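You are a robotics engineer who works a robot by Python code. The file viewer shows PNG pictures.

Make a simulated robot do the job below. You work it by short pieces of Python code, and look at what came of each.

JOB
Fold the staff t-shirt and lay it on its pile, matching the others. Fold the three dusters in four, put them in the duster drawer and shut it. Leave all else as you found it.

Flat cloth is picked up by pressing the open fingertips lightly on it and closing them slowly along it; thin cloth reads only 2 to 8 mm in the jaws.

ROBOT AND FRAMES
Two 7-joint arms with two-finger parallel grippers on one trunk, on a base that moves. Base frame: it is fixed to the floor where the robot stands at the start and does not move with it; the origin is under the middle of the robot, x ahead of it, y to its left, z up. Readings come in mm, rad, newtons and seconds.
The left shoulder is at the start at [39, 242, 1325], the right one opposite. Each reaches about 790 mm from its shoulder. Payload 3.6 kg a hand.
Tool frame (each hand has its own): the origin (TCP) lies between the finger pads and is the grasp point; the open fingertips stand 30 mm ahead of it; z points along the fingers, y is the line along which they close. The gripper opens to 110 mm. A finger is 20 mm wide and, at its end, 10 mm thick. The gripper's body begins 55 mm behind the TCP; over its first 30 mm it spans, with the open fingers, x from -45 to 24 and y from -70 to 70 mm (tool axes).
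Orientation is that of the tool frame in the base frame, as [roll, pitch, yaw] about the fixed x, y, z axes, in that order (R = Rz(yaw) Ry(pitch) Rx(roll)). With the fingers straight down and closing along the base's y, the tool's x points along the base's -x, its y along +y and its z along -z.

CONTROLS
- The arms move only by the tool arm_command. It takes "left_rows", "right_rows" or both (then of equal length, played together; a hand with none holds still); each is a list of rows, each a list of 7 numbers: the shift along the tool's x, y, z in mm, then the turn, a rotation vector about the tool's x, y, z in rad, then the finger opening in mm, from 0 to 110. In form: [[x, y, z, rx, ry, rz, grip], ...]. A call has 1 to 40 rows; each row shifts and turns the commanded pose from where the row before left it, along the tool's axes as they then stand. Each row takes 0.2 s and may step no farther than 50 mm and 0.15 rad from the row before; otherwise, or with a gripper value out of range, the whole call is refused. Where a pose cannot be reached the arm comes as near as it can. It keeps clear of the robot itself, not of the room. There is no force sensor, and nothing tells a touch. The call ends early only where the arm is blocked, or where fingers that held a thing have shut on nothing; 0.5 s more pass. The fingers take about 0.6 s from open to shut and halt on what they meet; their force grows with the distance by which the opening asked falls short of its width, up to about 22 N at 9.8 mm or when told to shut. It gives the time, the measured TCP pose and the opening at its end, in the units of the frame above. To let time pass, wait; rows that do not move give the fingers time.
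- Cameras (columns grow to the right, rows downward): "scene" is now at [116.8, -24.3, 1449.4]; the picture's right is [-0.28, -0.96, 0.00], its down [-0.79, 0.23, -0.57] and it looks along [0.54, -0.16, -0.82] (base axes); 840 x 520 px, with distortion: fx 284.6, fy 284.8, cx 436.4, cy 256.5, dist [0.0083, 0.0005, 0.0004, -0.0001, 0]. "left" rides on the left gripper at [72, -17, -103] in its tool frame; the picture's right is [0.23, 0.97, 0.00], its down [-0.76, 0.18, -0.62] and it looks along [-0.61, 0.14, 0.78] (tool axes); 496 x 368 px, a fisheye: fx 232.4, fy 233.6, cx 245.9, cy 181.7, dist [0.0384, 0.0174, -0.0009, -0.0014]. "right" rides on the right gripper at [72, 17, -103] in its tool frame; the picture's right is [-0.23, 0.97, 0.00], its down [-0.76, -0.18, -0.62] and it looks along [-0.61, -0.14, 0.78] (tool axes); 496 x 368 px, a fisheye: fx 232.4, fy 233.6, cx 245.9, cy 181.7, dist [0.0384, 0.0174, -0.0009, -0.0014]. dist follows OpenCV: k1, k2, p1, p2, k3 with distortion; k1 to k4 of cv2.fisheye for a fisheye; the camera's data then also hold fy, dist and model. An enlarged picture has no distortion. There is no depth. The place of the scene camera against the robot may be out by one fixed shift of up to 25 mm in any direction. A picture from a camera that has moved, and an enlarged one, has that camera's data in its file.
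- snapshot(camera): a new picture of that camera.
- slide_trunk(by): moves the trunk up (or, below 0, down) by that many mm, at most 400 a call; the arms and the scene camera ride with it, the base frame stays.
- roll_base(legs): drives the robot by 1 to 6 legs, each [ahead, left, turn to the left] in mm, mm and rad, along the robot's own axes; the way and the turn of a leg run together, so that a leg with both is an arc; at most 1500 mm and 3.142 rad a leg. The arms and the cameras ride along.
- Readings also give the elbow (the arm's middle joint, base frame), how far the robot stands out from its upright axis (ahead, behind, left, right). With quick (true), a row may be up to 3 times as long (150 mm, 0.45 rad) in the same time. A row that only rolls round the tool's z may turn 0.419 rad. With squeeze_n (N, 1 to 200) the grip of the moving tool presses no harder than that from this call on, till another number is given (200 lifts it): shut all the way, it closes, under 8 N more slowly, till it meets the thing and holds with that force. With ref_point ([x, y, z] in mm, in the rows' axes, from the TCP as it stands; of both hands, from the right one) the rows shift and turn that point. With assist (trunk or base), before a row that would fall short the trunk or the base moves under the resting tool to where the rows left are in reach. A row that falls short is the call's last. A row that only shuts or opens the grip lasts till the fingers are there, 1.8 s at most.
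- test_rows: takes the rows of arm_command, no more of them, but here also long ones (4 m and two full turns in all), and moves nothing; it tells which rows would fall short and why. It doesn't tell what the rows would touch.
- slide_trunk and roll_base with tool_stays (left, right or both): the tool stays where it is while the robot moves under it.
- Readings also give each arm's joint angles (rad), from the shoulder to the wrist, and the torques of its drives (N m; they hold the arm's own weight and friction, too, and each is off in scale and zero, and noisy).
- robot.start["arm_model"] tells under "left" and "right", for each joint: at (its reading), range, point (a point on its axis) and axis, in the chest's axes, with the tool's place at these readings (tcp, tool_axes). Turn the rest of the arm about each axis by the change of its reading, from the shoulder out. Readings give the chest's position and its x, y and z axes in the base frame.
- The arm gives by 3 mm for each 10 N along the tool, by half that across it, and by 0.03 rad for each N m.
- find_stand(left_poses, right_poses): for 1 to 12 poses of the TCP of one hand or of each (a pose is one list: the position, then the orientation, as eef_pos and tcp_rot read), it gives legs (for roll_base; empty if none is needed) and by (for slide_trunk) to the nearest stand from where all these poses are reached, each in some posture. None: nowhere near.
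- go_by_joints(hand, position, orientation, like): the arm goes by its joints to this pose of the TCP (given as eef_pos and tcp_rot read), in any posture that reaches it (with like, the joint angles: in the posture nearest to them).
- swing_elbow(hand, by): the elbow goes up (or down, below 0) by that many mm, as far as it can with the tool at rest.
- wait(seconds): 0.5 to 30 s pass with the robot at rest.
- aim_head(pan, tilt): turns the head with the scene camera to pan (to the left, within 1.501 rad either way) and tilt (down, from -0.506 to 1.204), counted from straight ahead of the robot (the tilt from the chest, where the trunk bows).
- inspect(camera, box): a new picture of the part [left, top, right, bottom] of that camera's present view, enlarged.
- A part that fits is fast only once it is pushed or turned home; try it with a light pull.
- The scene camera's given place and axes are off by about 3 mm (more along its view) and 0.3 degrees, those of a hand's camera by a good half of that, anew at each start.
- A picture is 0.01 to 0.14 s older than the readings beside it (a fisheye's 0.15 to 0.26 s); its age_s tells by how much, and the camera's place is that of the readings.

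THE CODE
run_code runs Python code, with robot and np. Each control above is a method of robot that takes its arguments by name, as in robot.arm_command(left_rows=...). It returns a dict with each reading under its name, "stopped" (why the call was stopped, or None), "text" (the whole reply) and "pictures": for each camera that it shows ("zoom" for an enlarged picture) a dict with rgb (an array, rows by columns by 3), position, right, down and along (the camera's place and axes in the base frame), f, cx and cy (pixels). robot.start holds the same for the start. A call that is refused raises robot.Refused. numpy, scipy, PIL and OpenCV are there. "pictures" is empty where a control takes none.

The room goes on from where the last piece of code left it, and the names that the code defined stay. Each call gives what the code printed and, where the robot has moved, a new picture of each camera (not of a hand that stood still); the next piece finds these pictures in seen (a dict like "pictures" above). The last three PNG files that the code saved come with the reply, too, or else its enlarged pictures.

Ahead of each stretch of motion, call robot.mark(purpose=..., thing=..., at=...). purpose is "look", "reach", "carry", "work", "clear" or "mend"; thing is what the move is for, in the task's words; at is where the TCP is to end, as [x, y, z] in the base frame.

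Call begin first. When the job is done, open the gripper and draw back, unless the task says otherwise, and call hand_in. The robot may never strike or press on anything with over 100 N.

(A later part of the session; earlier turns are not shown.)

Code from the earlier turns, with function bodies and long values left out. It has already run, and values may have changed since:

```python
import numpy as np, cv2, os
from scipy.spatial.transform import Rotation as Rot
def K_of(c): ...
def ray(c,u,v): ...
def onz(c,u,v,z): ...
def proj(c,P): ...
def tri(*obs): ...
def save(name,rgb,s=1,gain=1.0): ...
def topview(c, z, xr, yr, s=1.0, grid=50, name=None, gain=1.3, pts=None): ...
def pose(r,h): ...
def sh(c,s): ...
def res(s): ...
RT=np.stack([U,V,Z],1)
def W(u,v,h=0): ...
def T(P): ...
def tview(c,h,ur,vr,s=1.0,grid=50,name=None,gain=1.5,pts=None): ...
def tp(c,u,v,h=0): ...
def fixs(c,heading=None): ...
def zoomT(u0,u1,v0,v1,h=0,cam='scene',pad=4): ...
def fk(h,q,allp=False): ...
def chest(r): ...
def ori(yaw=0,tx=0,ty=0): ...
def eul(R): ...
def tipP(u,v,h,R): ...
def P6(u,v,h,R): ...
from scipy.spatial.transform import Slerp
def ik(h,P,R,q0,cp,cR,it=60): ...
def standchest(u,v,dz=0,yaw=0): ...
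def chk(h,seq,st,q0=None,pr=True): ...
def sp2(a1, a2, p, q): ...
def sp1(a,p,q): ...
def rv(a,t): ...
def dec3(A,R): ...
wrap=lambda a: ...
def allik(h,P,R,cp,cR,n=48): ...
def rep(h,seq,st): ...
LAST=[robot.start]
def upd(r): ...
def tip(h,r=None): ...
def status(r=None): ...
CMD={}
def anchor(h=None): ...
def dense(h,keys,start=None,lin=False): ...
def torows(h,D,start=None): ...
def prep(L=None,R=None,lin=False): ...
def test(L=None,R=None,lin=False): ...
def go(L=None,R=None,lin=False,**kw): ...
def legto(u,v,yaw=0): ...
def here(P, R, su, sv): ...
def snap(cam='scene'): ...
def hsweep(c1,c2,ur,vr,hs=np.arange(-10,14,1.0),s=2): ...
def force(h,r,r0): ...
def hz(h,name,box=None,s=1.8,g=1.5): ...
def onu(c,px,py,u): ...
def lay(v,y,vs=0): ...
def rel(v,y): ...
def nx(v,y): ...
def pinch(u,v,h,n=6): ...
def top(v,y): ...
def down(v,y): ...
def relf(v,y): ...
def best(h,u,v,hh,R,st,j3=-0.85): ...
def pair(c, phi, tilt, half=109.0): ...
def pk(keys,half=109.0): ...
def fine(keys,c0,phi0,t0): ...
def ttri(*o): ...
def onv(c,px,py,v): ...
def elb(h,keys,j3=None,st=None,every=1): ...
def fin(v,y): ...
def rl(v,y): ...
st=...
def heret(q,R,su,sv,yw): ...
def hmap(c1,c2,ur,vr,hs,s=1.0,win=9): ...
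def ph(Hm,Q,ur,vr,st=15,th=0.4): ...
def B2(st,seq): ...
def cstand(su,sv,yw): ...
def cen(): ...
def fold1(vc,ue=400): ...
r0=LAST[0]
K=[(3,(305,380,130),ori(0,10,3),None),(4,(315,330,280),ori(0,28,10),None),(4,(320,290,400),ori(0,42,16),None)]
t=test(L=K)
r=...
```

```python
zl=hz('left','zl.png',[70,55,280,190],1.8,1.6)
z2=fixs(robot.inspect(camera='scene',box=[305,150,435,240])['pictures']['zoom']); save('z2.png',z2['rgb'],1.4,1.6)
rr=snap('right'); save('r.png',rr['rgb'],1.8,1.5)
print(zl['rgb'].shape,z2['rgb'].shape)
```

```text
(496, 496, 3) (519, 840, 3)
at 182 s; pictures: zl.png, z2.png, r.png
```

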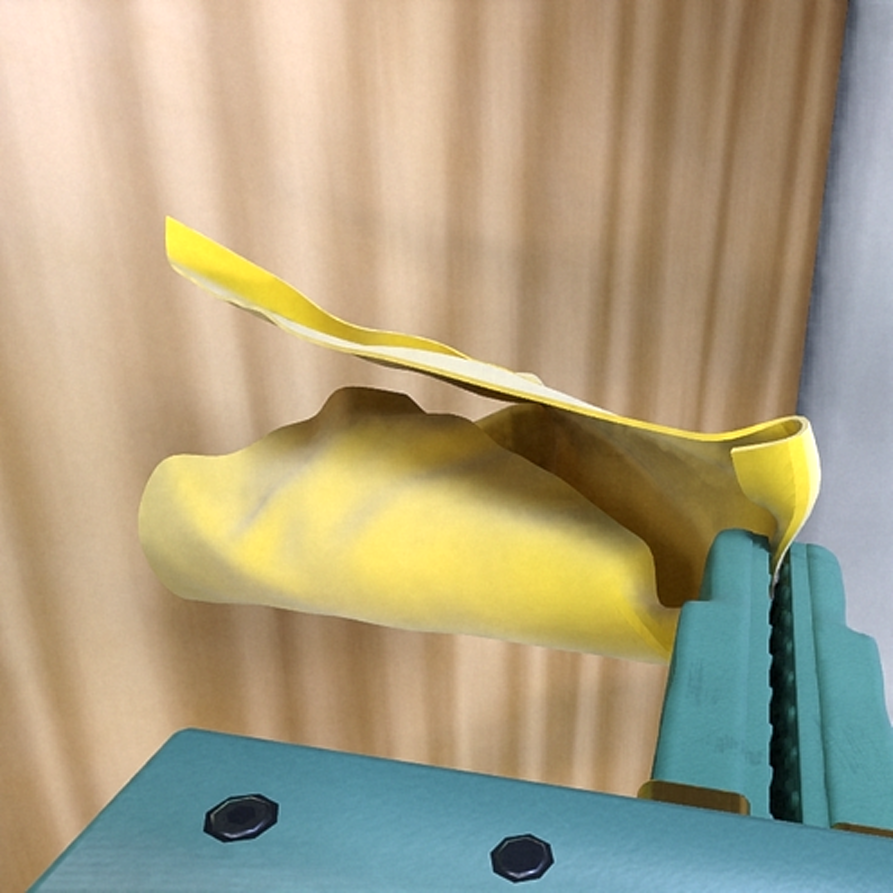

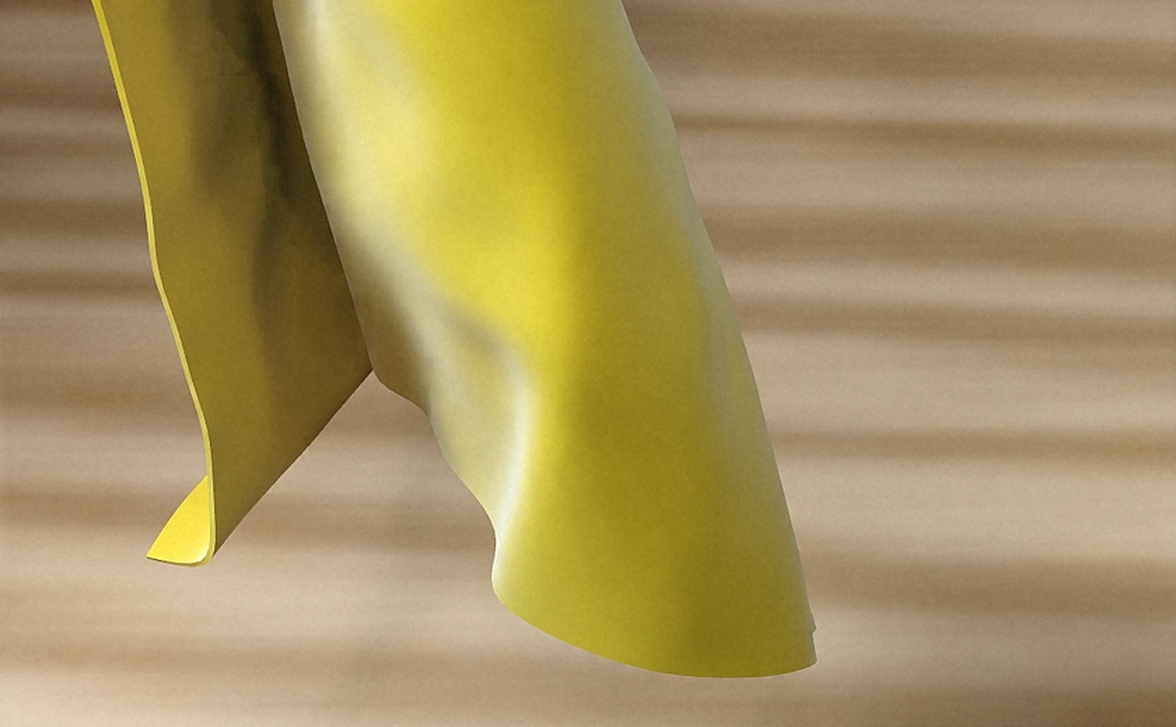

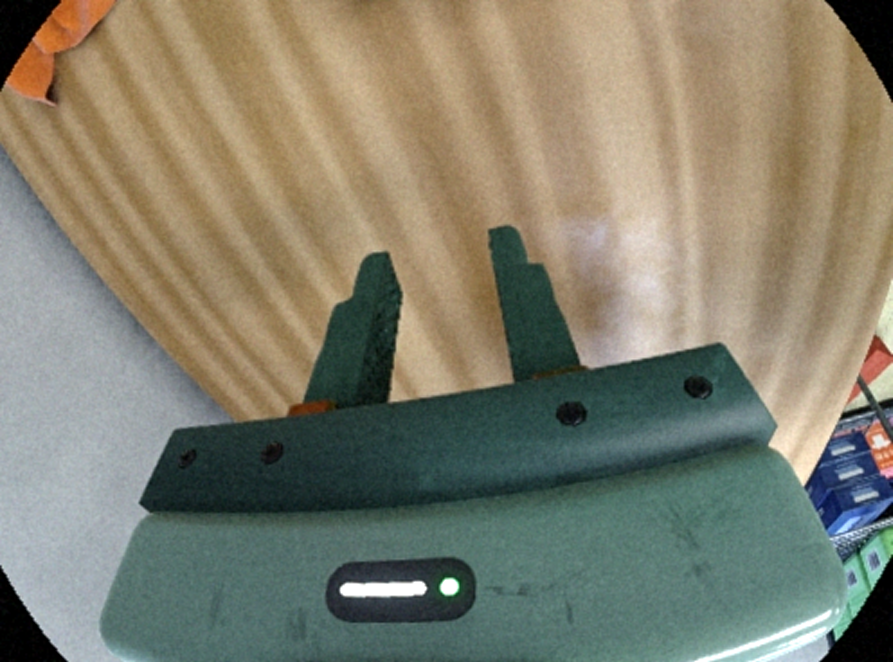

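```python
R1=ori(270,68,0)
R0=CMD['left'][1]
print(np.degrees(Rot.from_matrix(R0.T@R1).magnitude()), (RT.T@R1).round(2))
K=[(12,(345,240,400),R1,None)]
t=test(L=K); print(elb('left',K,every=3))
print(robot.start['arm_model']['left'].keys())
am=robot.start['arm_model']['left']
print([j['range'] for j in am[[k for k in am if isinstance(am[k],list) and isinstance(am[k][0],dict)][0]]])
st=chest(LAST[0])
for tl in (60,75,90):
  for ty in (0,20):
    print(tl,ty,best('right',330,240,175,ori(90,tl,ty),st,-1.4))
print(best('left',345,240,400,R1,st,-1.6))
```

```text
85.09002867901913 [[ 0.37 -0.    0.93]
 [-0.   -1.    0.  ]
 [ 0.93 -0.   -0.37]]
12 rows: every row is in reach
[[119. 514. 536.]
 [129. 508. 526.]
 [134. 510. 516.]
 [139. 520. 497.]
 [136. 529. 494.]]
dict_keys(['at', 'range', 'point', 'axis', 'slides', 'tcp', 'tool_axes'])
Traceback (most recent call last):
  File "code82", line 8, in <module>
    print([j['range'] for j in am[[k for k in am if isinstance(am[k],list) and isinstance(am[k][0],dict)][0]]])
                                  ~~~~~~~~~~~~~~~~~~~~~~~~~~~~~~~~~~~~~~~~~~~~~~~~~~~~~~~~~~~~~~~~~~~~~~~^^^
IndexError: list index out of range
at 182 s; pictures: scene
```

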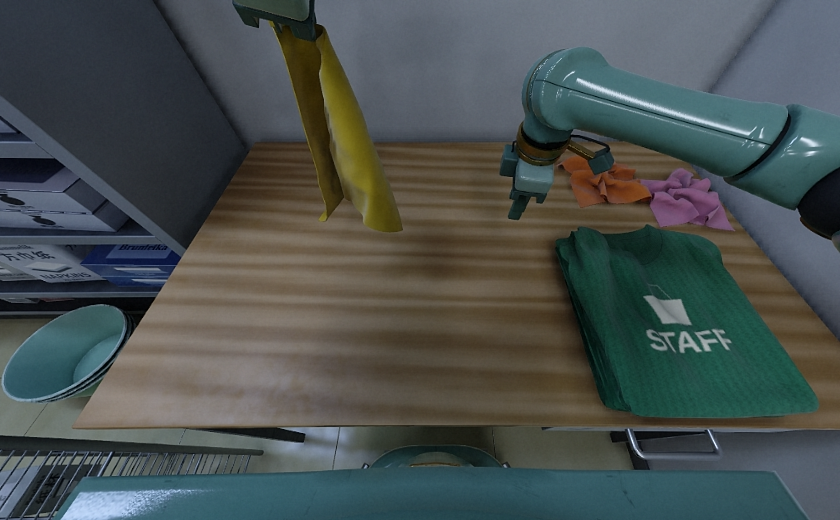

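```python
print(am['range'])
st=chest(LAST[0])
for tl in (60,75,90):
  for ty in (0,20):
    print(tl,ty,best('right',330,240,175,ori(90,tl,ty),st,-1.4))
print(best('left',345,240,400,R1,st,-1.6))
robot.mark(purpose='mend',thing='yellow duster',at=[float(x) for x in tipP(345,240,400,R1)])
r=go(L=[(2,(323,284,400),Slerp([0,1],Rot.from_matrix([R0,R1]))(0.12).as_matrix(),None),(9,(343,245,400),Slerp([0,1],Rot.from_matrix([R0,R1]))(0.92).as_matrix(),None),(2,(345,240,400),R1,None)])
z=fixs(robot.inspect(camera='scene',box=[250,20,490,280])['pictures']['zoom']); save('z.png',z['rgb'],1.6,1.5)
```

```text
[[-1.15192, 2.96706], [-0.40143, 2.56563], [-2.56563, 2.56563], [0.03491, 2.51327], [-2.86234, 2.86234], [-2.86234, 2.86234], [-3.00197, 3.00197]]
60 0 r D=424 m=0.36 q[ 1.2 -0.  -1.4  1.8  0.8 -2.3  2.2] el[154. -42. 221.] v-range [-47.  -6.]
60 20 r D=384 m=0.55 q[ 1.1  0.2 -1.4  2.   0.6 -1.8  2.1] el[ 147. -103.  204.] v-range [-110.   -2.]
75 0 r D=425 m=0.35 q[ 1.  -0.  -1.4  1.8  0.2 -2.1  2. ] el[112. -41. 163.] v-range [-47.  -3.]
75 20 r D=391 m=0.54 q[ 1.   0.1 -1.4  1.9  0.1 -1.7  2.1] el[119. -99. 166.] v-range [-103.   -8.]
90 0 r D=443 m=0.37 q[ 0.9 -0.  -1.4  1.7 -0.3 -1.9  2. ] el[ 85. -46. 135.] v-range [-49. -12.]
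90 20 r D=416 m=0.53 q[ 0.9  0.1 -1.4  1.8 -0.4 -1.6  2.1] el[ 91. -95. 137.] v-range [-97.  -9.]
l D=325 m=0.84 q[ 2.1  0.5 -1.6  2.2  1.5 -2.  -0.8] el[141. 529. 482.] v-range [483. 529.]
t 185.5 stopped None base [-199.  153.] 0.3 out [580.0, 300.0, 430.0, 460.0] chest [421.3, 146.1, 1175.7]
  left tip [345.8 238.3 400.4] z [ 0.93  0.   -0.37] yaw -90 w 2.4 q [ 1.92  0.49 -1.35  2.19  1.48 -2.23 -0.86] el [161. 522. 432.]
  right tip [340.9   9.1 124.8] z [ 0.14  0.   -0.99] yaw 170 w 34.8 q [ 1.57  0.59 -1.44  1.7   1.93 -1.9   0.32] el [ 154. -235.  330.]
  err left [ 0.8 -1.8  0.4] tq [13.95, 0.21, 5.05, -1.53, -1.08, -0.17, -0.02]
at 186 s; pictures: scene, left, z.png
```

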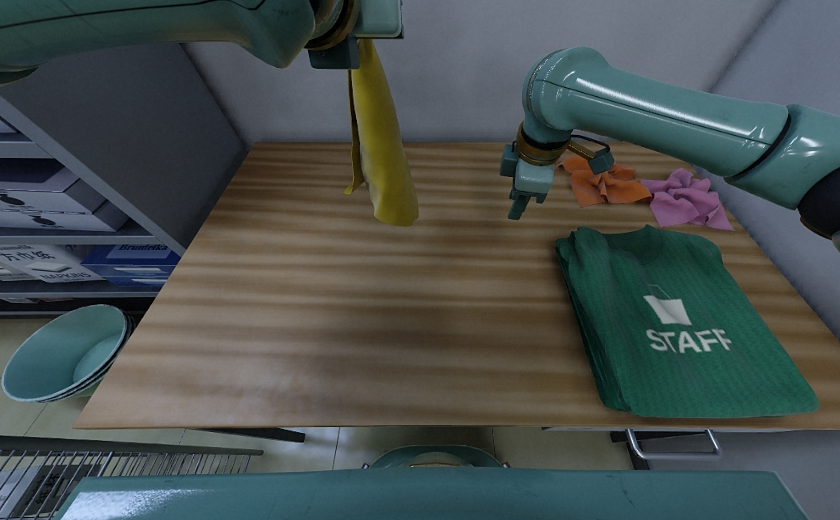

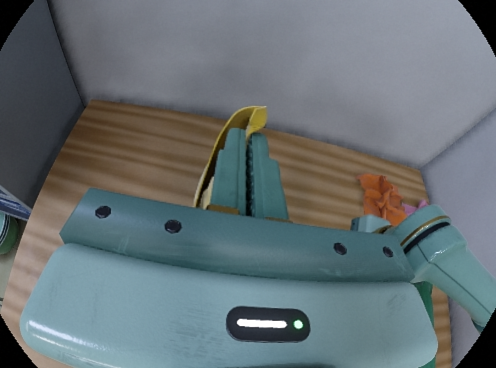

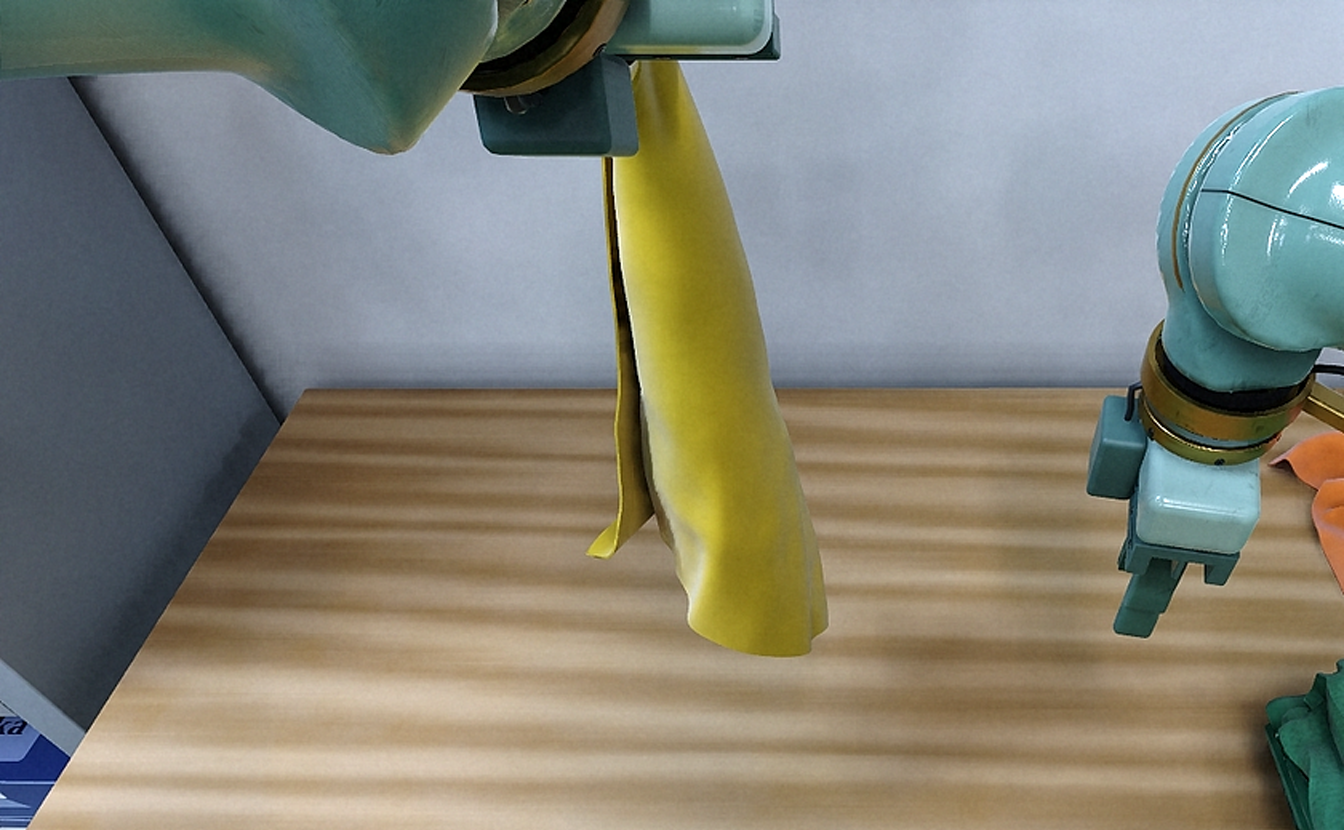

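```python
z=fixs(robot.inspect(camera='scene',box=[320,130,450,240])['pictures']['zoom']); save('z.png',z['rgb'],1.4,1.6)
sc=snap('scene'); print(T(sc['position']))
save('s.png',sc['rgb'],1.5,1.5)
P0=tip('left')
for name,(px,py) in dict(TL=(345,193),lobe=(400,225)).items():
    for u in (280,310,340,370,400,430):
        p=onu(sc,px,py,u); print(name,p,np.linalg.norm(p-P0).round())
```

```text
[-32.49119139 150.78266071 493.1       ]
TL [280. 284. 212.] 205.0
TL [310. 296. 185.] 226.0
TL [340. 309. 158.] 253.0
TL [370. 322. 131.] 283.0
TL [400. 335. 104.] 316.0
TL [430. 347.  77.] 351.0
lobe [280. 212. 144.] 266.0
lobe [310. 217. 110.] 293.0
lobe [340. 223.  77.] 324.0
lobe [370. 229.  43.] 358.0
lobe [400. 235.  10.] 394.0
lobe [430. 241. -24.] 433.0
at 187 s; pictures: z.png, s.png
```

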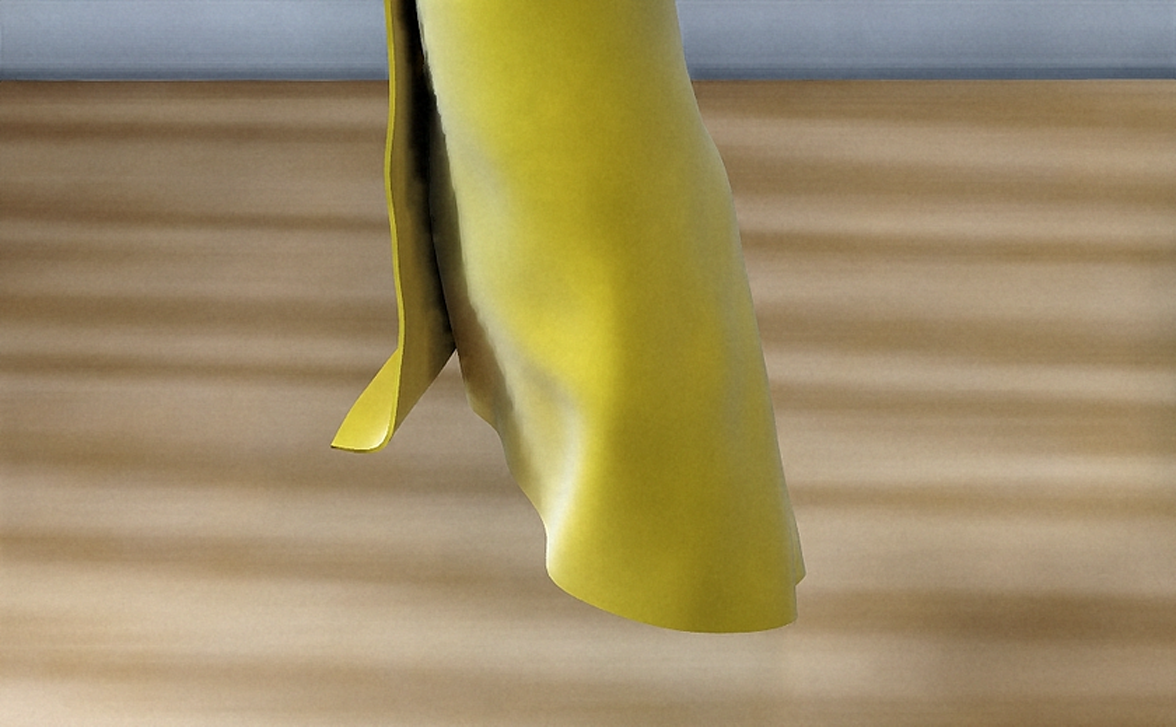

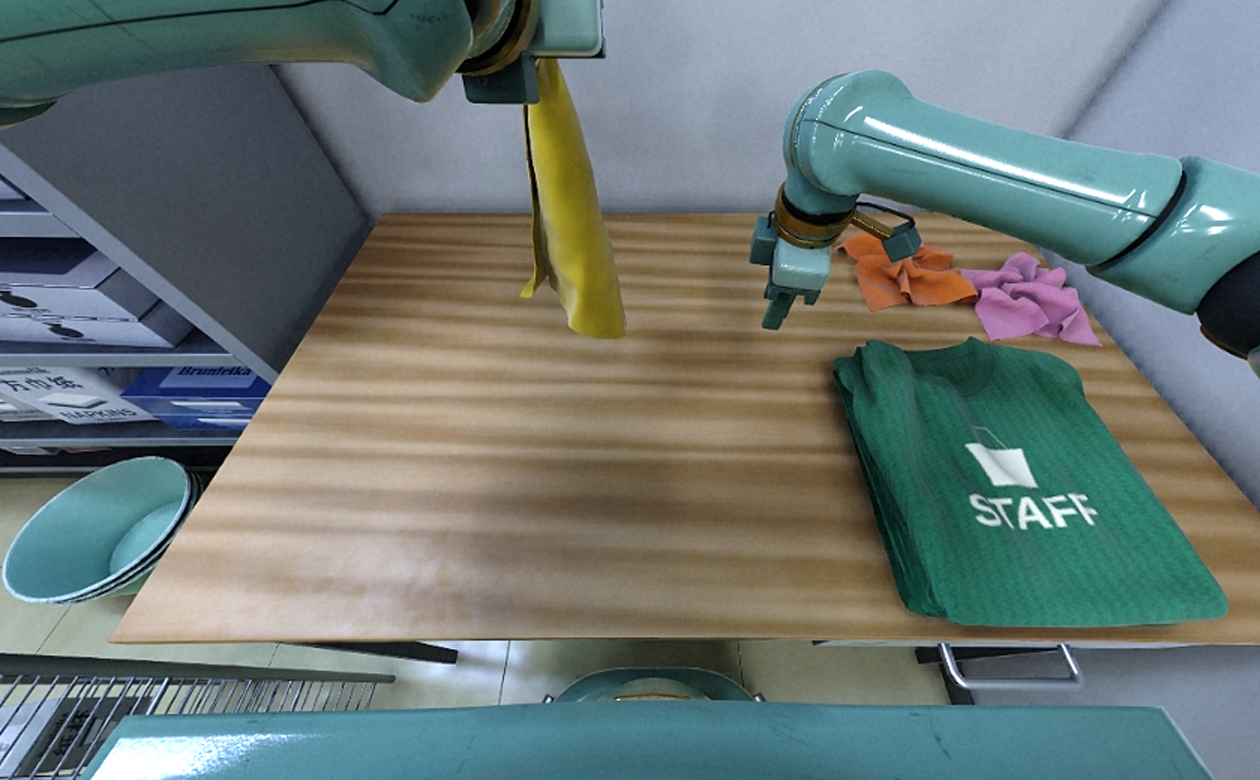

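```python
def ang(A,B): return np.degrees(Rot.from_matrix(A.T@B).magnitude())
Rs=[R1,ori(325,42,-8),ori(20,24,-20),ori(75,14,-30)]
print([ang(a,b) for a,b in zip(Rs,Rs[1:])])
K=[(8,(365,220,398),Rs[1],None),(7,(385,195,395),Rs[2],None),(7,(395,180,390),Rs[3],None)]
t=test(L=K); print(elb('left',K,every=3))
print(best('left',395,180,390,Rs[3],st,-1.5)); print(best('left',290,510,20,ori(95,5,-10),st,-1.5))
```

```text
[np.float64(64.70565629835308), np.float64(63.65949970107109), np.float64(60.15255103088918)]
!! step left_rows 5.440338467863979 0.15872398142229124
22 rows: every row is in reach
[[160. 520. 440.]
 [156. 513. 461.]
 [154. 514. 469.]
 [154. 506. 476.]
 [160. 495. 471.]
 [162. 492. 470.]
 [165. 484. 468.]
 [167. 486. 459.]
 [167. 486. 459.]]
l D=519 m=0.43 q[ 2.1  0.4 -1.5  1.3  2.4 -1.5  1.1] el[157. 490. 485.] v-range [392. 490.]
l D=440 m=0.99 q[ 1.4  1.2 -1.5  1.7  1.9 -1.3  1. ] el[ 22. 672. 316.] v-range [548. 672.]
at 187 s; pictures: scene
```

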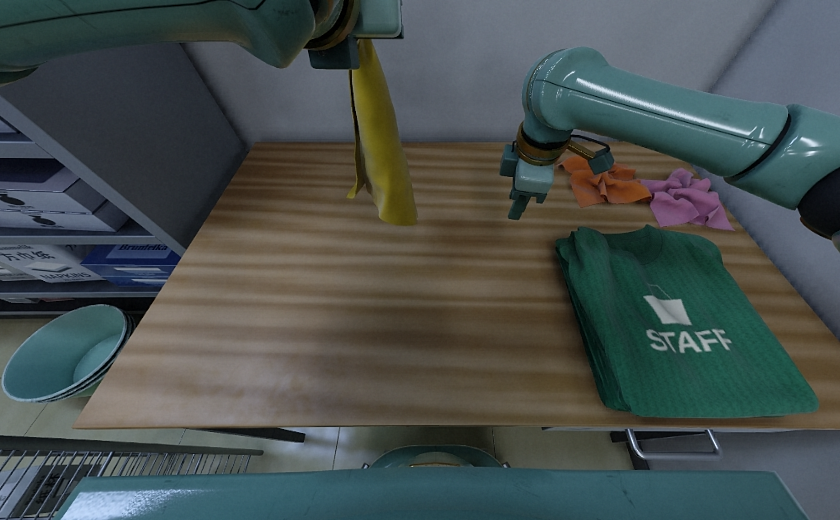

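```python
K=[(8,(365,220,398),Rs[1],None),(8,(385,195,395),Rs[2],None),(8,(395,180,390),Rs[3],None)]
robot.mark(purpose='mend',thing='yellow duster',at=[float(x) for x in tipP(395,180,390,Rs[3])])
r=go(L=K)
z=fixs(robot.inspect(camera='scene',box=[310,20,520,250])['pictures']['zoom']); save('z.png',z['rgb'],1.6,1.5)
```

```text
t 192.4 stopped None base [-199.  153.] 0.3 out [620.0, 300.0, 400.0, 460.0] chest [421.3, 145.9, 1175.9]
  left tip [395.1 178.2 390.1] z [ 0.23 -0.5  -0.84] yaw 70 w 2.4 q [ 2.01  0.37 -1.34  1.26  2.35 -1.67  1.2 ] el [167. 486. 461.]
  right tip [340.8   8.9 124.7] z [ 0.14  0.   -0.99] yaw 170 w 34.8 q [ 1.57  0.59 -1.44  1.7   1.93 -1.9   0.32] el [ 154. -235.  330.]
  err left [ 0.3 -1.8  0.2] tq [17.98, 0.2, 4.93, -1.0, 0.15, 0.54, 0.0]
at 193 s; pictures: scene, left, z.png
```

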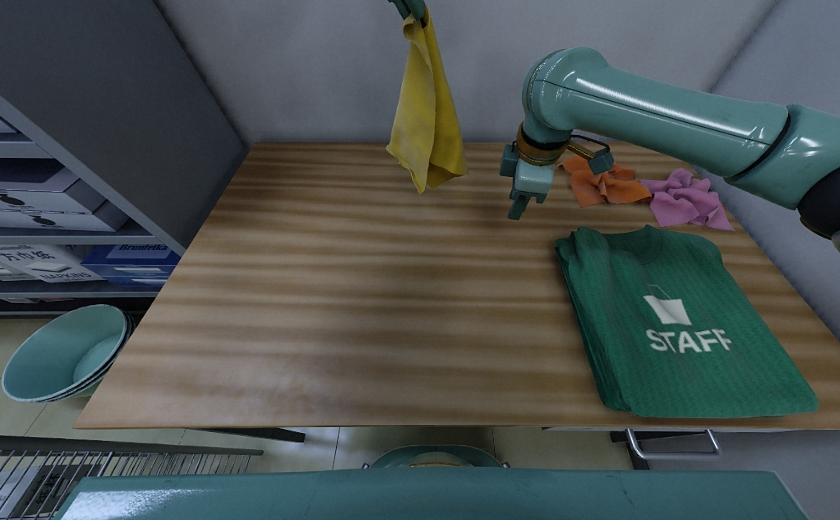

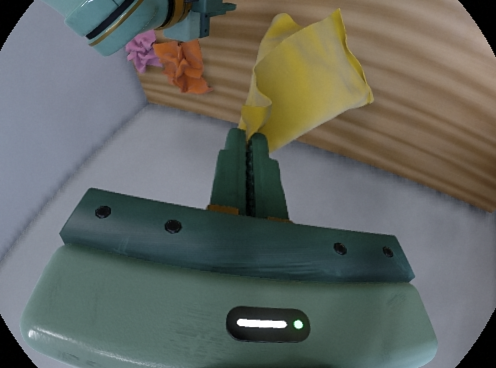

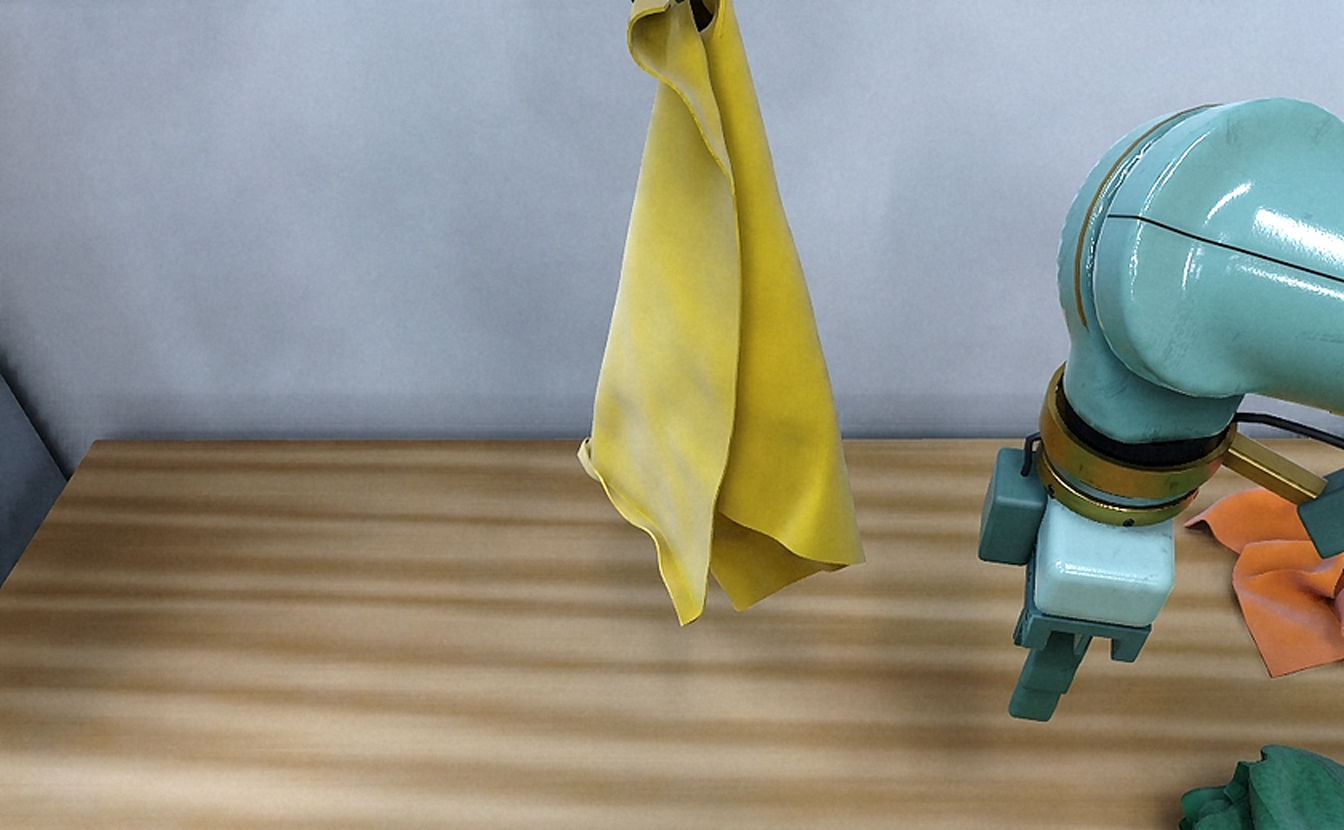

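```python
sc=snap('scene'); l=snap('left')
z=fixs(robot.inspect(camera='scene',box=[360,120,490,210])['pictures']['zoom']); save('z.png',z['rgb'],1.4,1.6)
zl=hz('left','zl.png',[225,0,395,160],1.8,1.3)
print(ttri((sc,420,192),(l,338,10)), ttri((sc,386,147),(l,373,100)))
```

```text
(array([355., 182., 147.]), [0.4, 0.4]) (array([469., 252., 161.]), [0.3, 0.3])
at 196 s; pictures: z.png, zl.png
```

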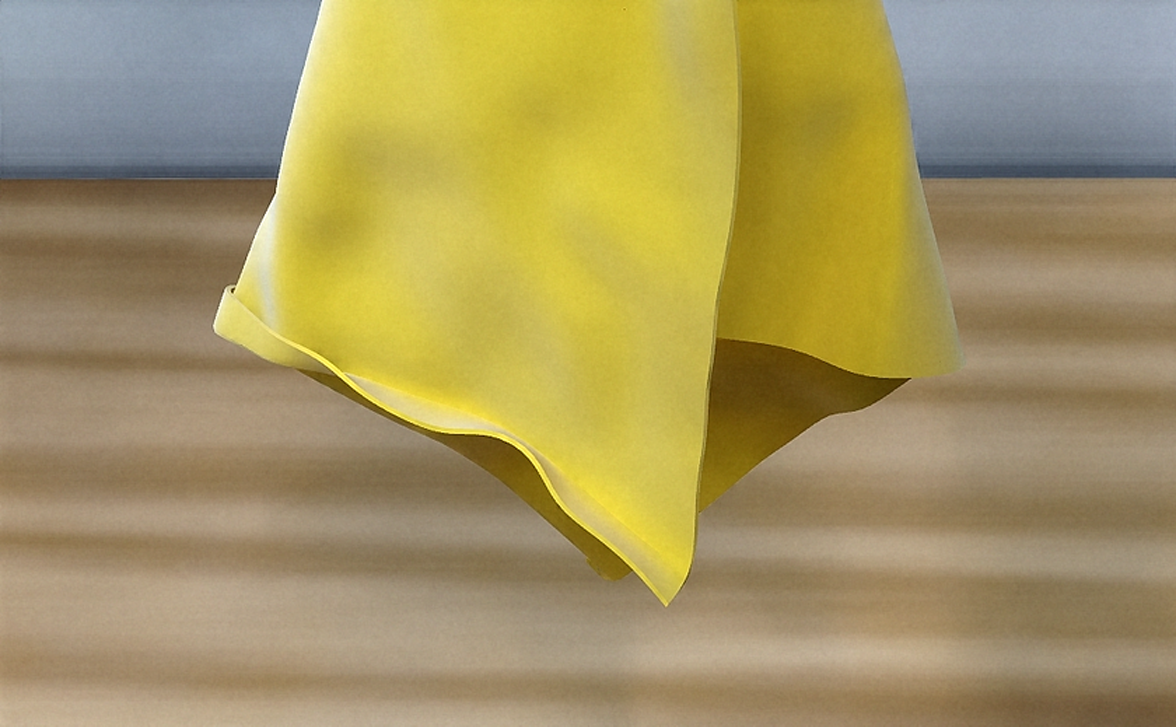

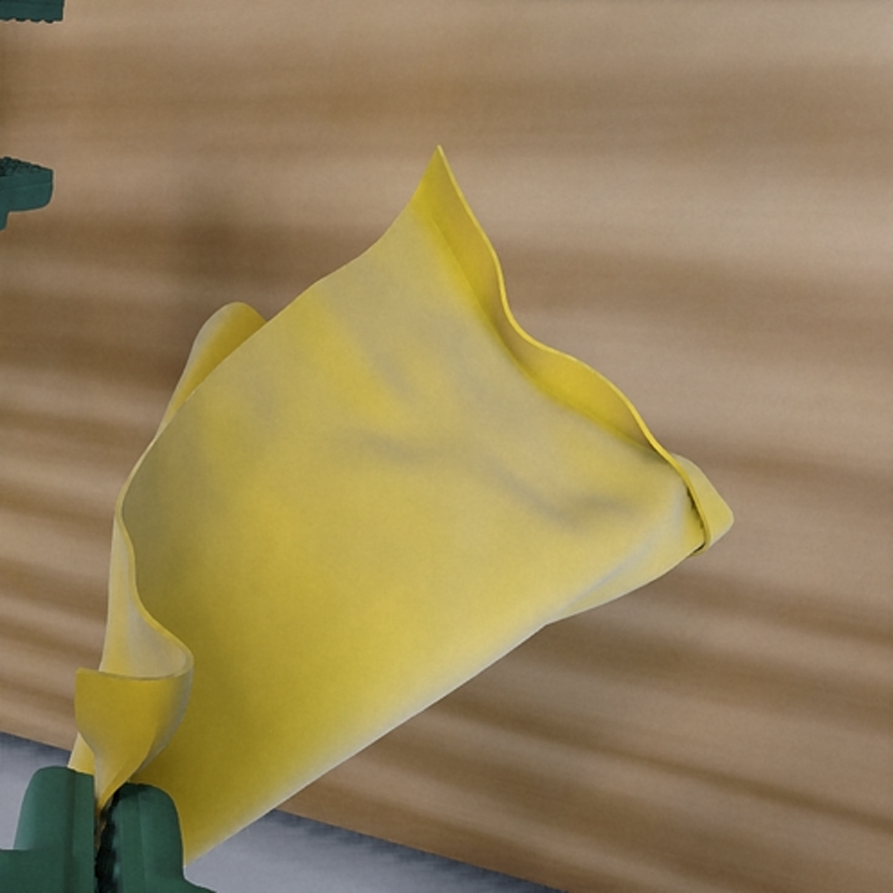

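```python
print(ttri((sc,466,172),(l,283,15)))
K=[(3,(392,225,330),ori(77,12,-28),None),(4,(388,345,205),ori(80,10,-20),None),(4,(384,455,90),ori(83,8,-12),None),(3,(380,525,22),ori(85,6,-6),None)]
t=test(L=K); print(elb('left',K,every=3))
```

```text
(array([366., 109., 178.]), [7.7, 7.7])
14 rows: every row is in reach
[[166. 497. 450.]
 [156. 541. 405.]
 [124. 593. 359.]
 [ 97. 618. 327.]
 [ 83. 623. 295.]
 [ 82. 623. 291.]]
at 197 s; pictures: scene
```

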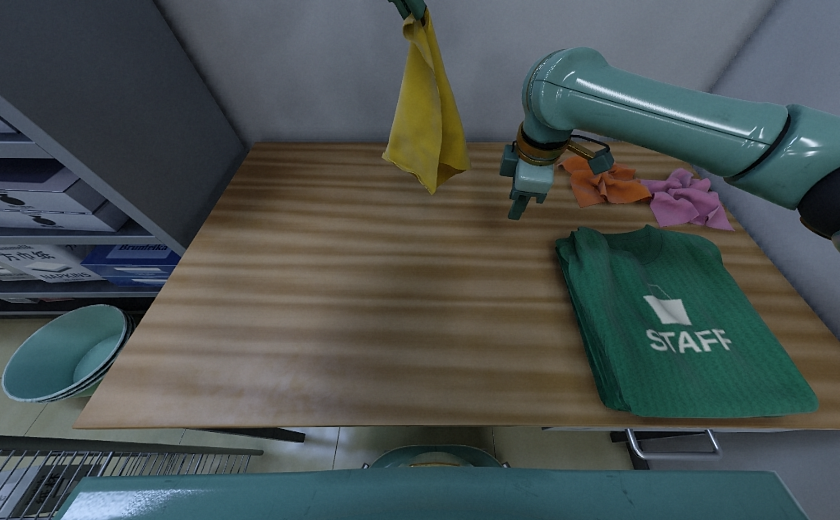

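```python
K=[(3,(391,215,340),ori(95,12,-28),None),(4,(378,330,215),ori(103,10,-20),None),(4,(364,445,95),ori(100,8,-12),None),(4,(352,530,18),ori(95,6,-6),None)]
t=test(L=K)
if 'every row' in t['text']:
    robot.mark(purpose='mend',thing='yellow duster',at=[float(x) for x in tipP(352,530,18,ori(95,6,-6))])
    r=go(L=K)
    z=zoomT(240,540,150,580,h=0); save('z.png',z['rgb'],1.4,1.5)
    tview(z,2,(220,560),(150,600),2.4,20,'t.png')
```

```text
15 rows: every row is in reach
t 200.6 stopped None base [-199.  153.] 0.3 out [590.0, 300.0, 550.0, 460.0] chest [421.2, 146.1, 1175.9]
  left tip [352.8 529.   19.2] z [ 0.11 -0.1  -0.99] yaw 95 w 2.4 q [ 1.43  0.99 -1.56  1.42  1.89 -1.39  0.9 ] el [ 65. 644. 314.]
  right tip [340.9   9.1 124.8] z [ 0.14  0.   -0.99] yaw 170 w 34.8 q [ 1.57  0.59 -1.44  1.7   1.93 -1.9   0.32] el [ 154. -235.  331.]
  err left [ 0.7 -1.   1.2] tq [15.66, 2.71, 4.75, 0.91, -0.04, 0.15, 0.05]
at 201 s; pictures: scene, left, z.png, t.png
```

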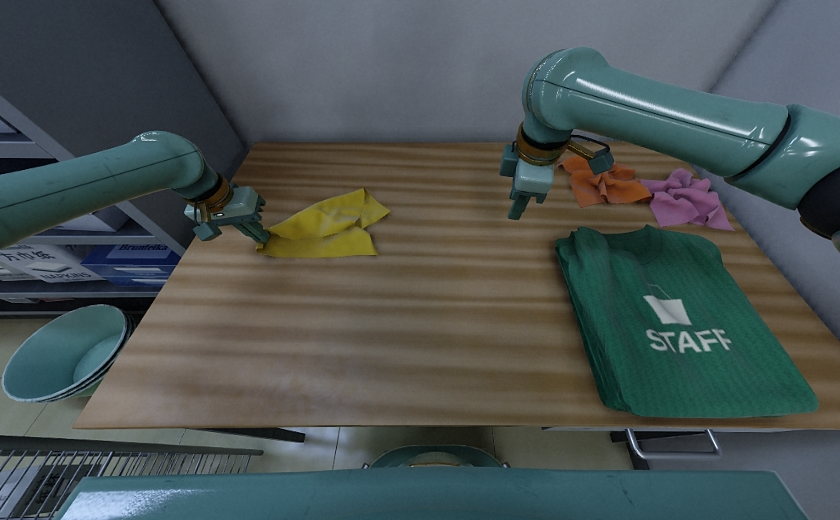

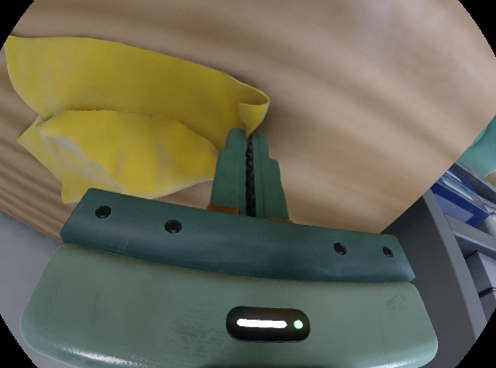

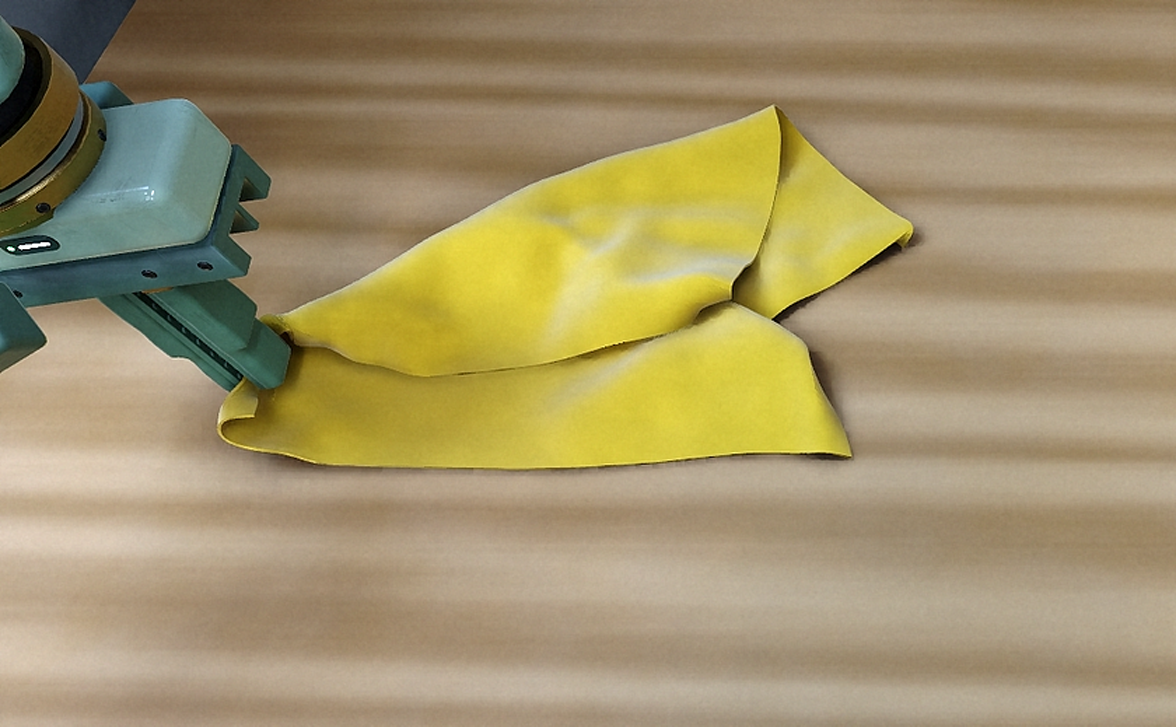

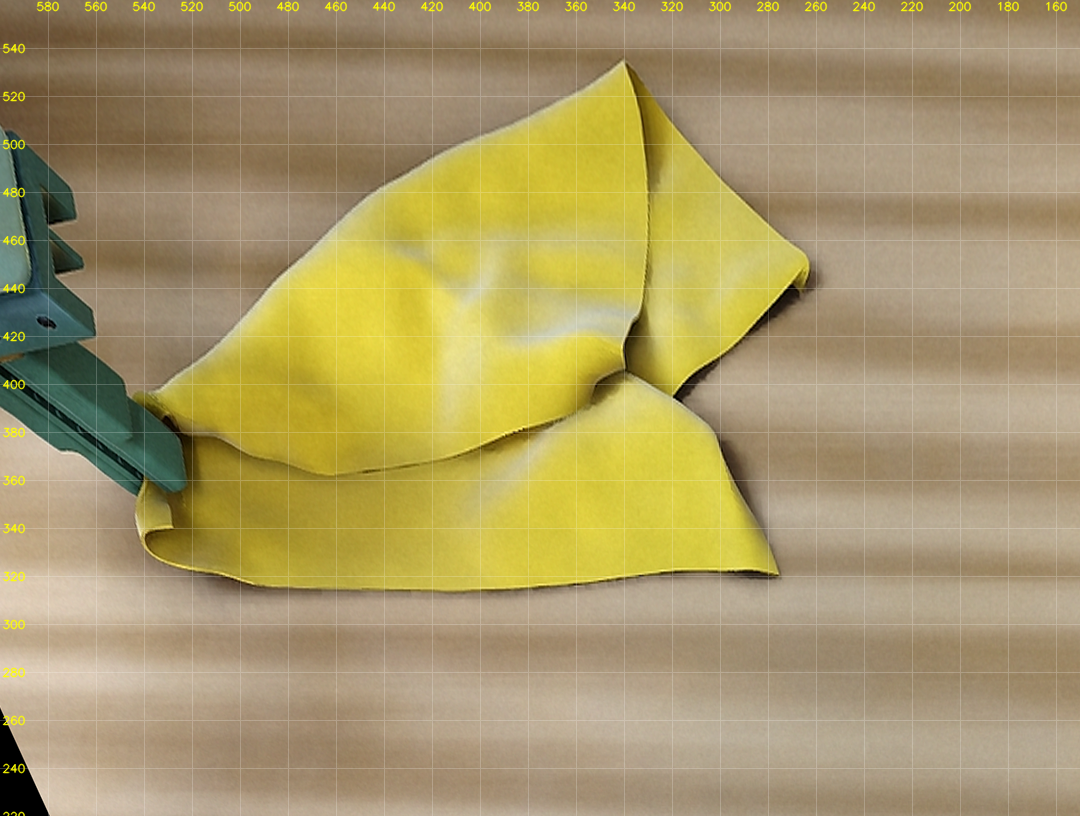

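```python
robot.mark(purpose='mend',thing='yellow duster',at=[float(x) for x in tipP(326,503,30,ori(0,3))])
r=upd(robot.roll_base(legs=[legto(-195,255,0)],tool_stays='left'));anchor();status(r)
KL=[(2,(352,529,10),None,20),(2,(350,529,48),ori(88,5,-4),26),(11,(326,503,36),ori(0,3),30)]
KR=[(4,(338,150,118),ori(173,8),34),(11,(330,303,36),ori(180,3),30)]
t=test(L=KL,R=KR)
```

```text
t 203.1 stopped None base [-193.  253.] 0.1 out [580.0, 300.0, 530.0, 460.0] chest [418.1, 248.0, 1175.4]
  left tip [353.  529.6  18.5] z [ 0.11 -0.1  -0.99] yaw 95 w 2.4 q [ 1.48  0.86 -1.63  1.56  1.8  -1.39  1.21] el [103. 717. 312.]
  right tip [343.3 108.7 124.8] z [ 0.14  0.   -0.99] yaw 170 w 34.8 q [ 1.57  0.59 -1.44  1.7   1.93 -1.9   0.32] el [ 156. -135.  330.]
15 rows: every row is in reach
at 203 s; pictures: scene, right
```

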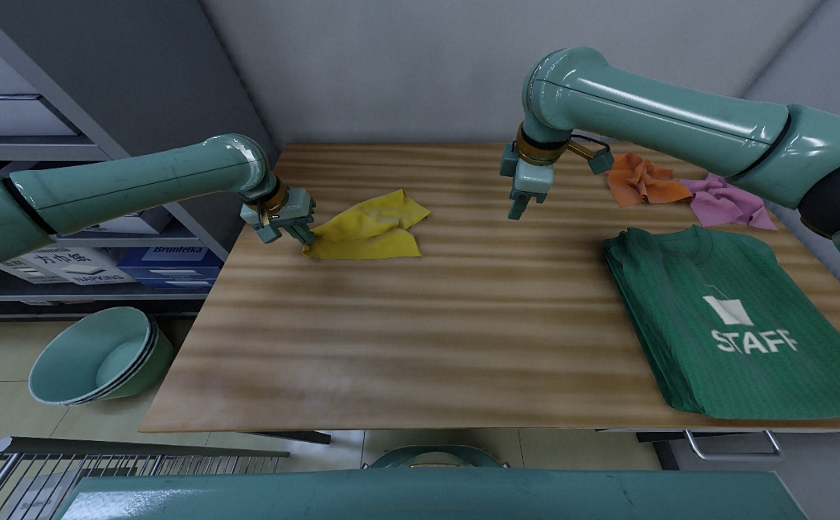

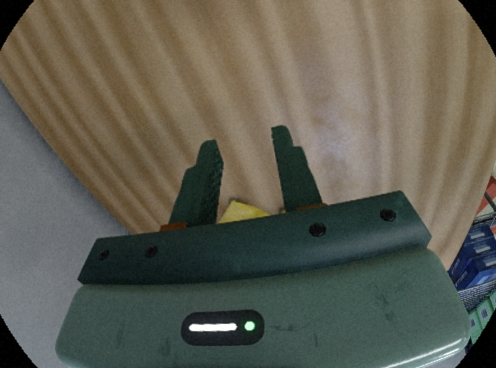

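```python
r=go(L=KL,R=KR)
zl=hz('left','zl.png',[130,40,370,240]); zr=hz('right','zr.png',[130,40,370,240])
def two(a,b,name):
    from PIL import Image
    A=Image.open(a);B=Image.open(b);im=Image.new('RGB',(A.width+B.width,max(A.height,B.height)));im.paste(A,(0,0));im.paste(B,(A.width,0));im.save(name)
tview(zl,2,(280,390),(460,570),5,20,'tl.png'); tview(zr,3,(280,390),(240,350),5,20,'tr.png')
two('zl.png','zr.png','a.png'); two('tl.png','tr.png','b.png')
z=zoomT(270,420,250,570,h=0); tview(z,2,(270,420),(240,580),3.4,20,'t.png')
```

```text
t 206.7 stopped None base [-193.  253.] 0.1 out [570.0, 300.0, 510.0, 300.0] chest [418.0, 247.6, 1175.5]
  left tip [325.9 503.   36.4] z [ 0.05 -0.   -1.  ] yaw 0 w 28.4 q [ 1.44  0.81 -1.53  1.68  1.82 -1.66 -0.18] el [111. 705. 305.]
  right tip [329.1 302.4  36. ] z [ 0.05 -0.   -1.  ] yaw -180 w 31.8 q [ 1.44 -0.01 -1.51  1.17  1.79 -1.81  0.18] el [183.  48. 282.]
  err left [-0.1  0.1  0.4] tq [15.58, 2.25, 4.88, 0.97, -0.08, 0.16, 0.05]
  err right [-0.8 -0.6  0. ] tq [11.54, -2.41, 5.27, 2.64, -0.19, 0.11, 0.06]
at 207 s; pictures: scene, right, left, a.png, b.png, t.png
```

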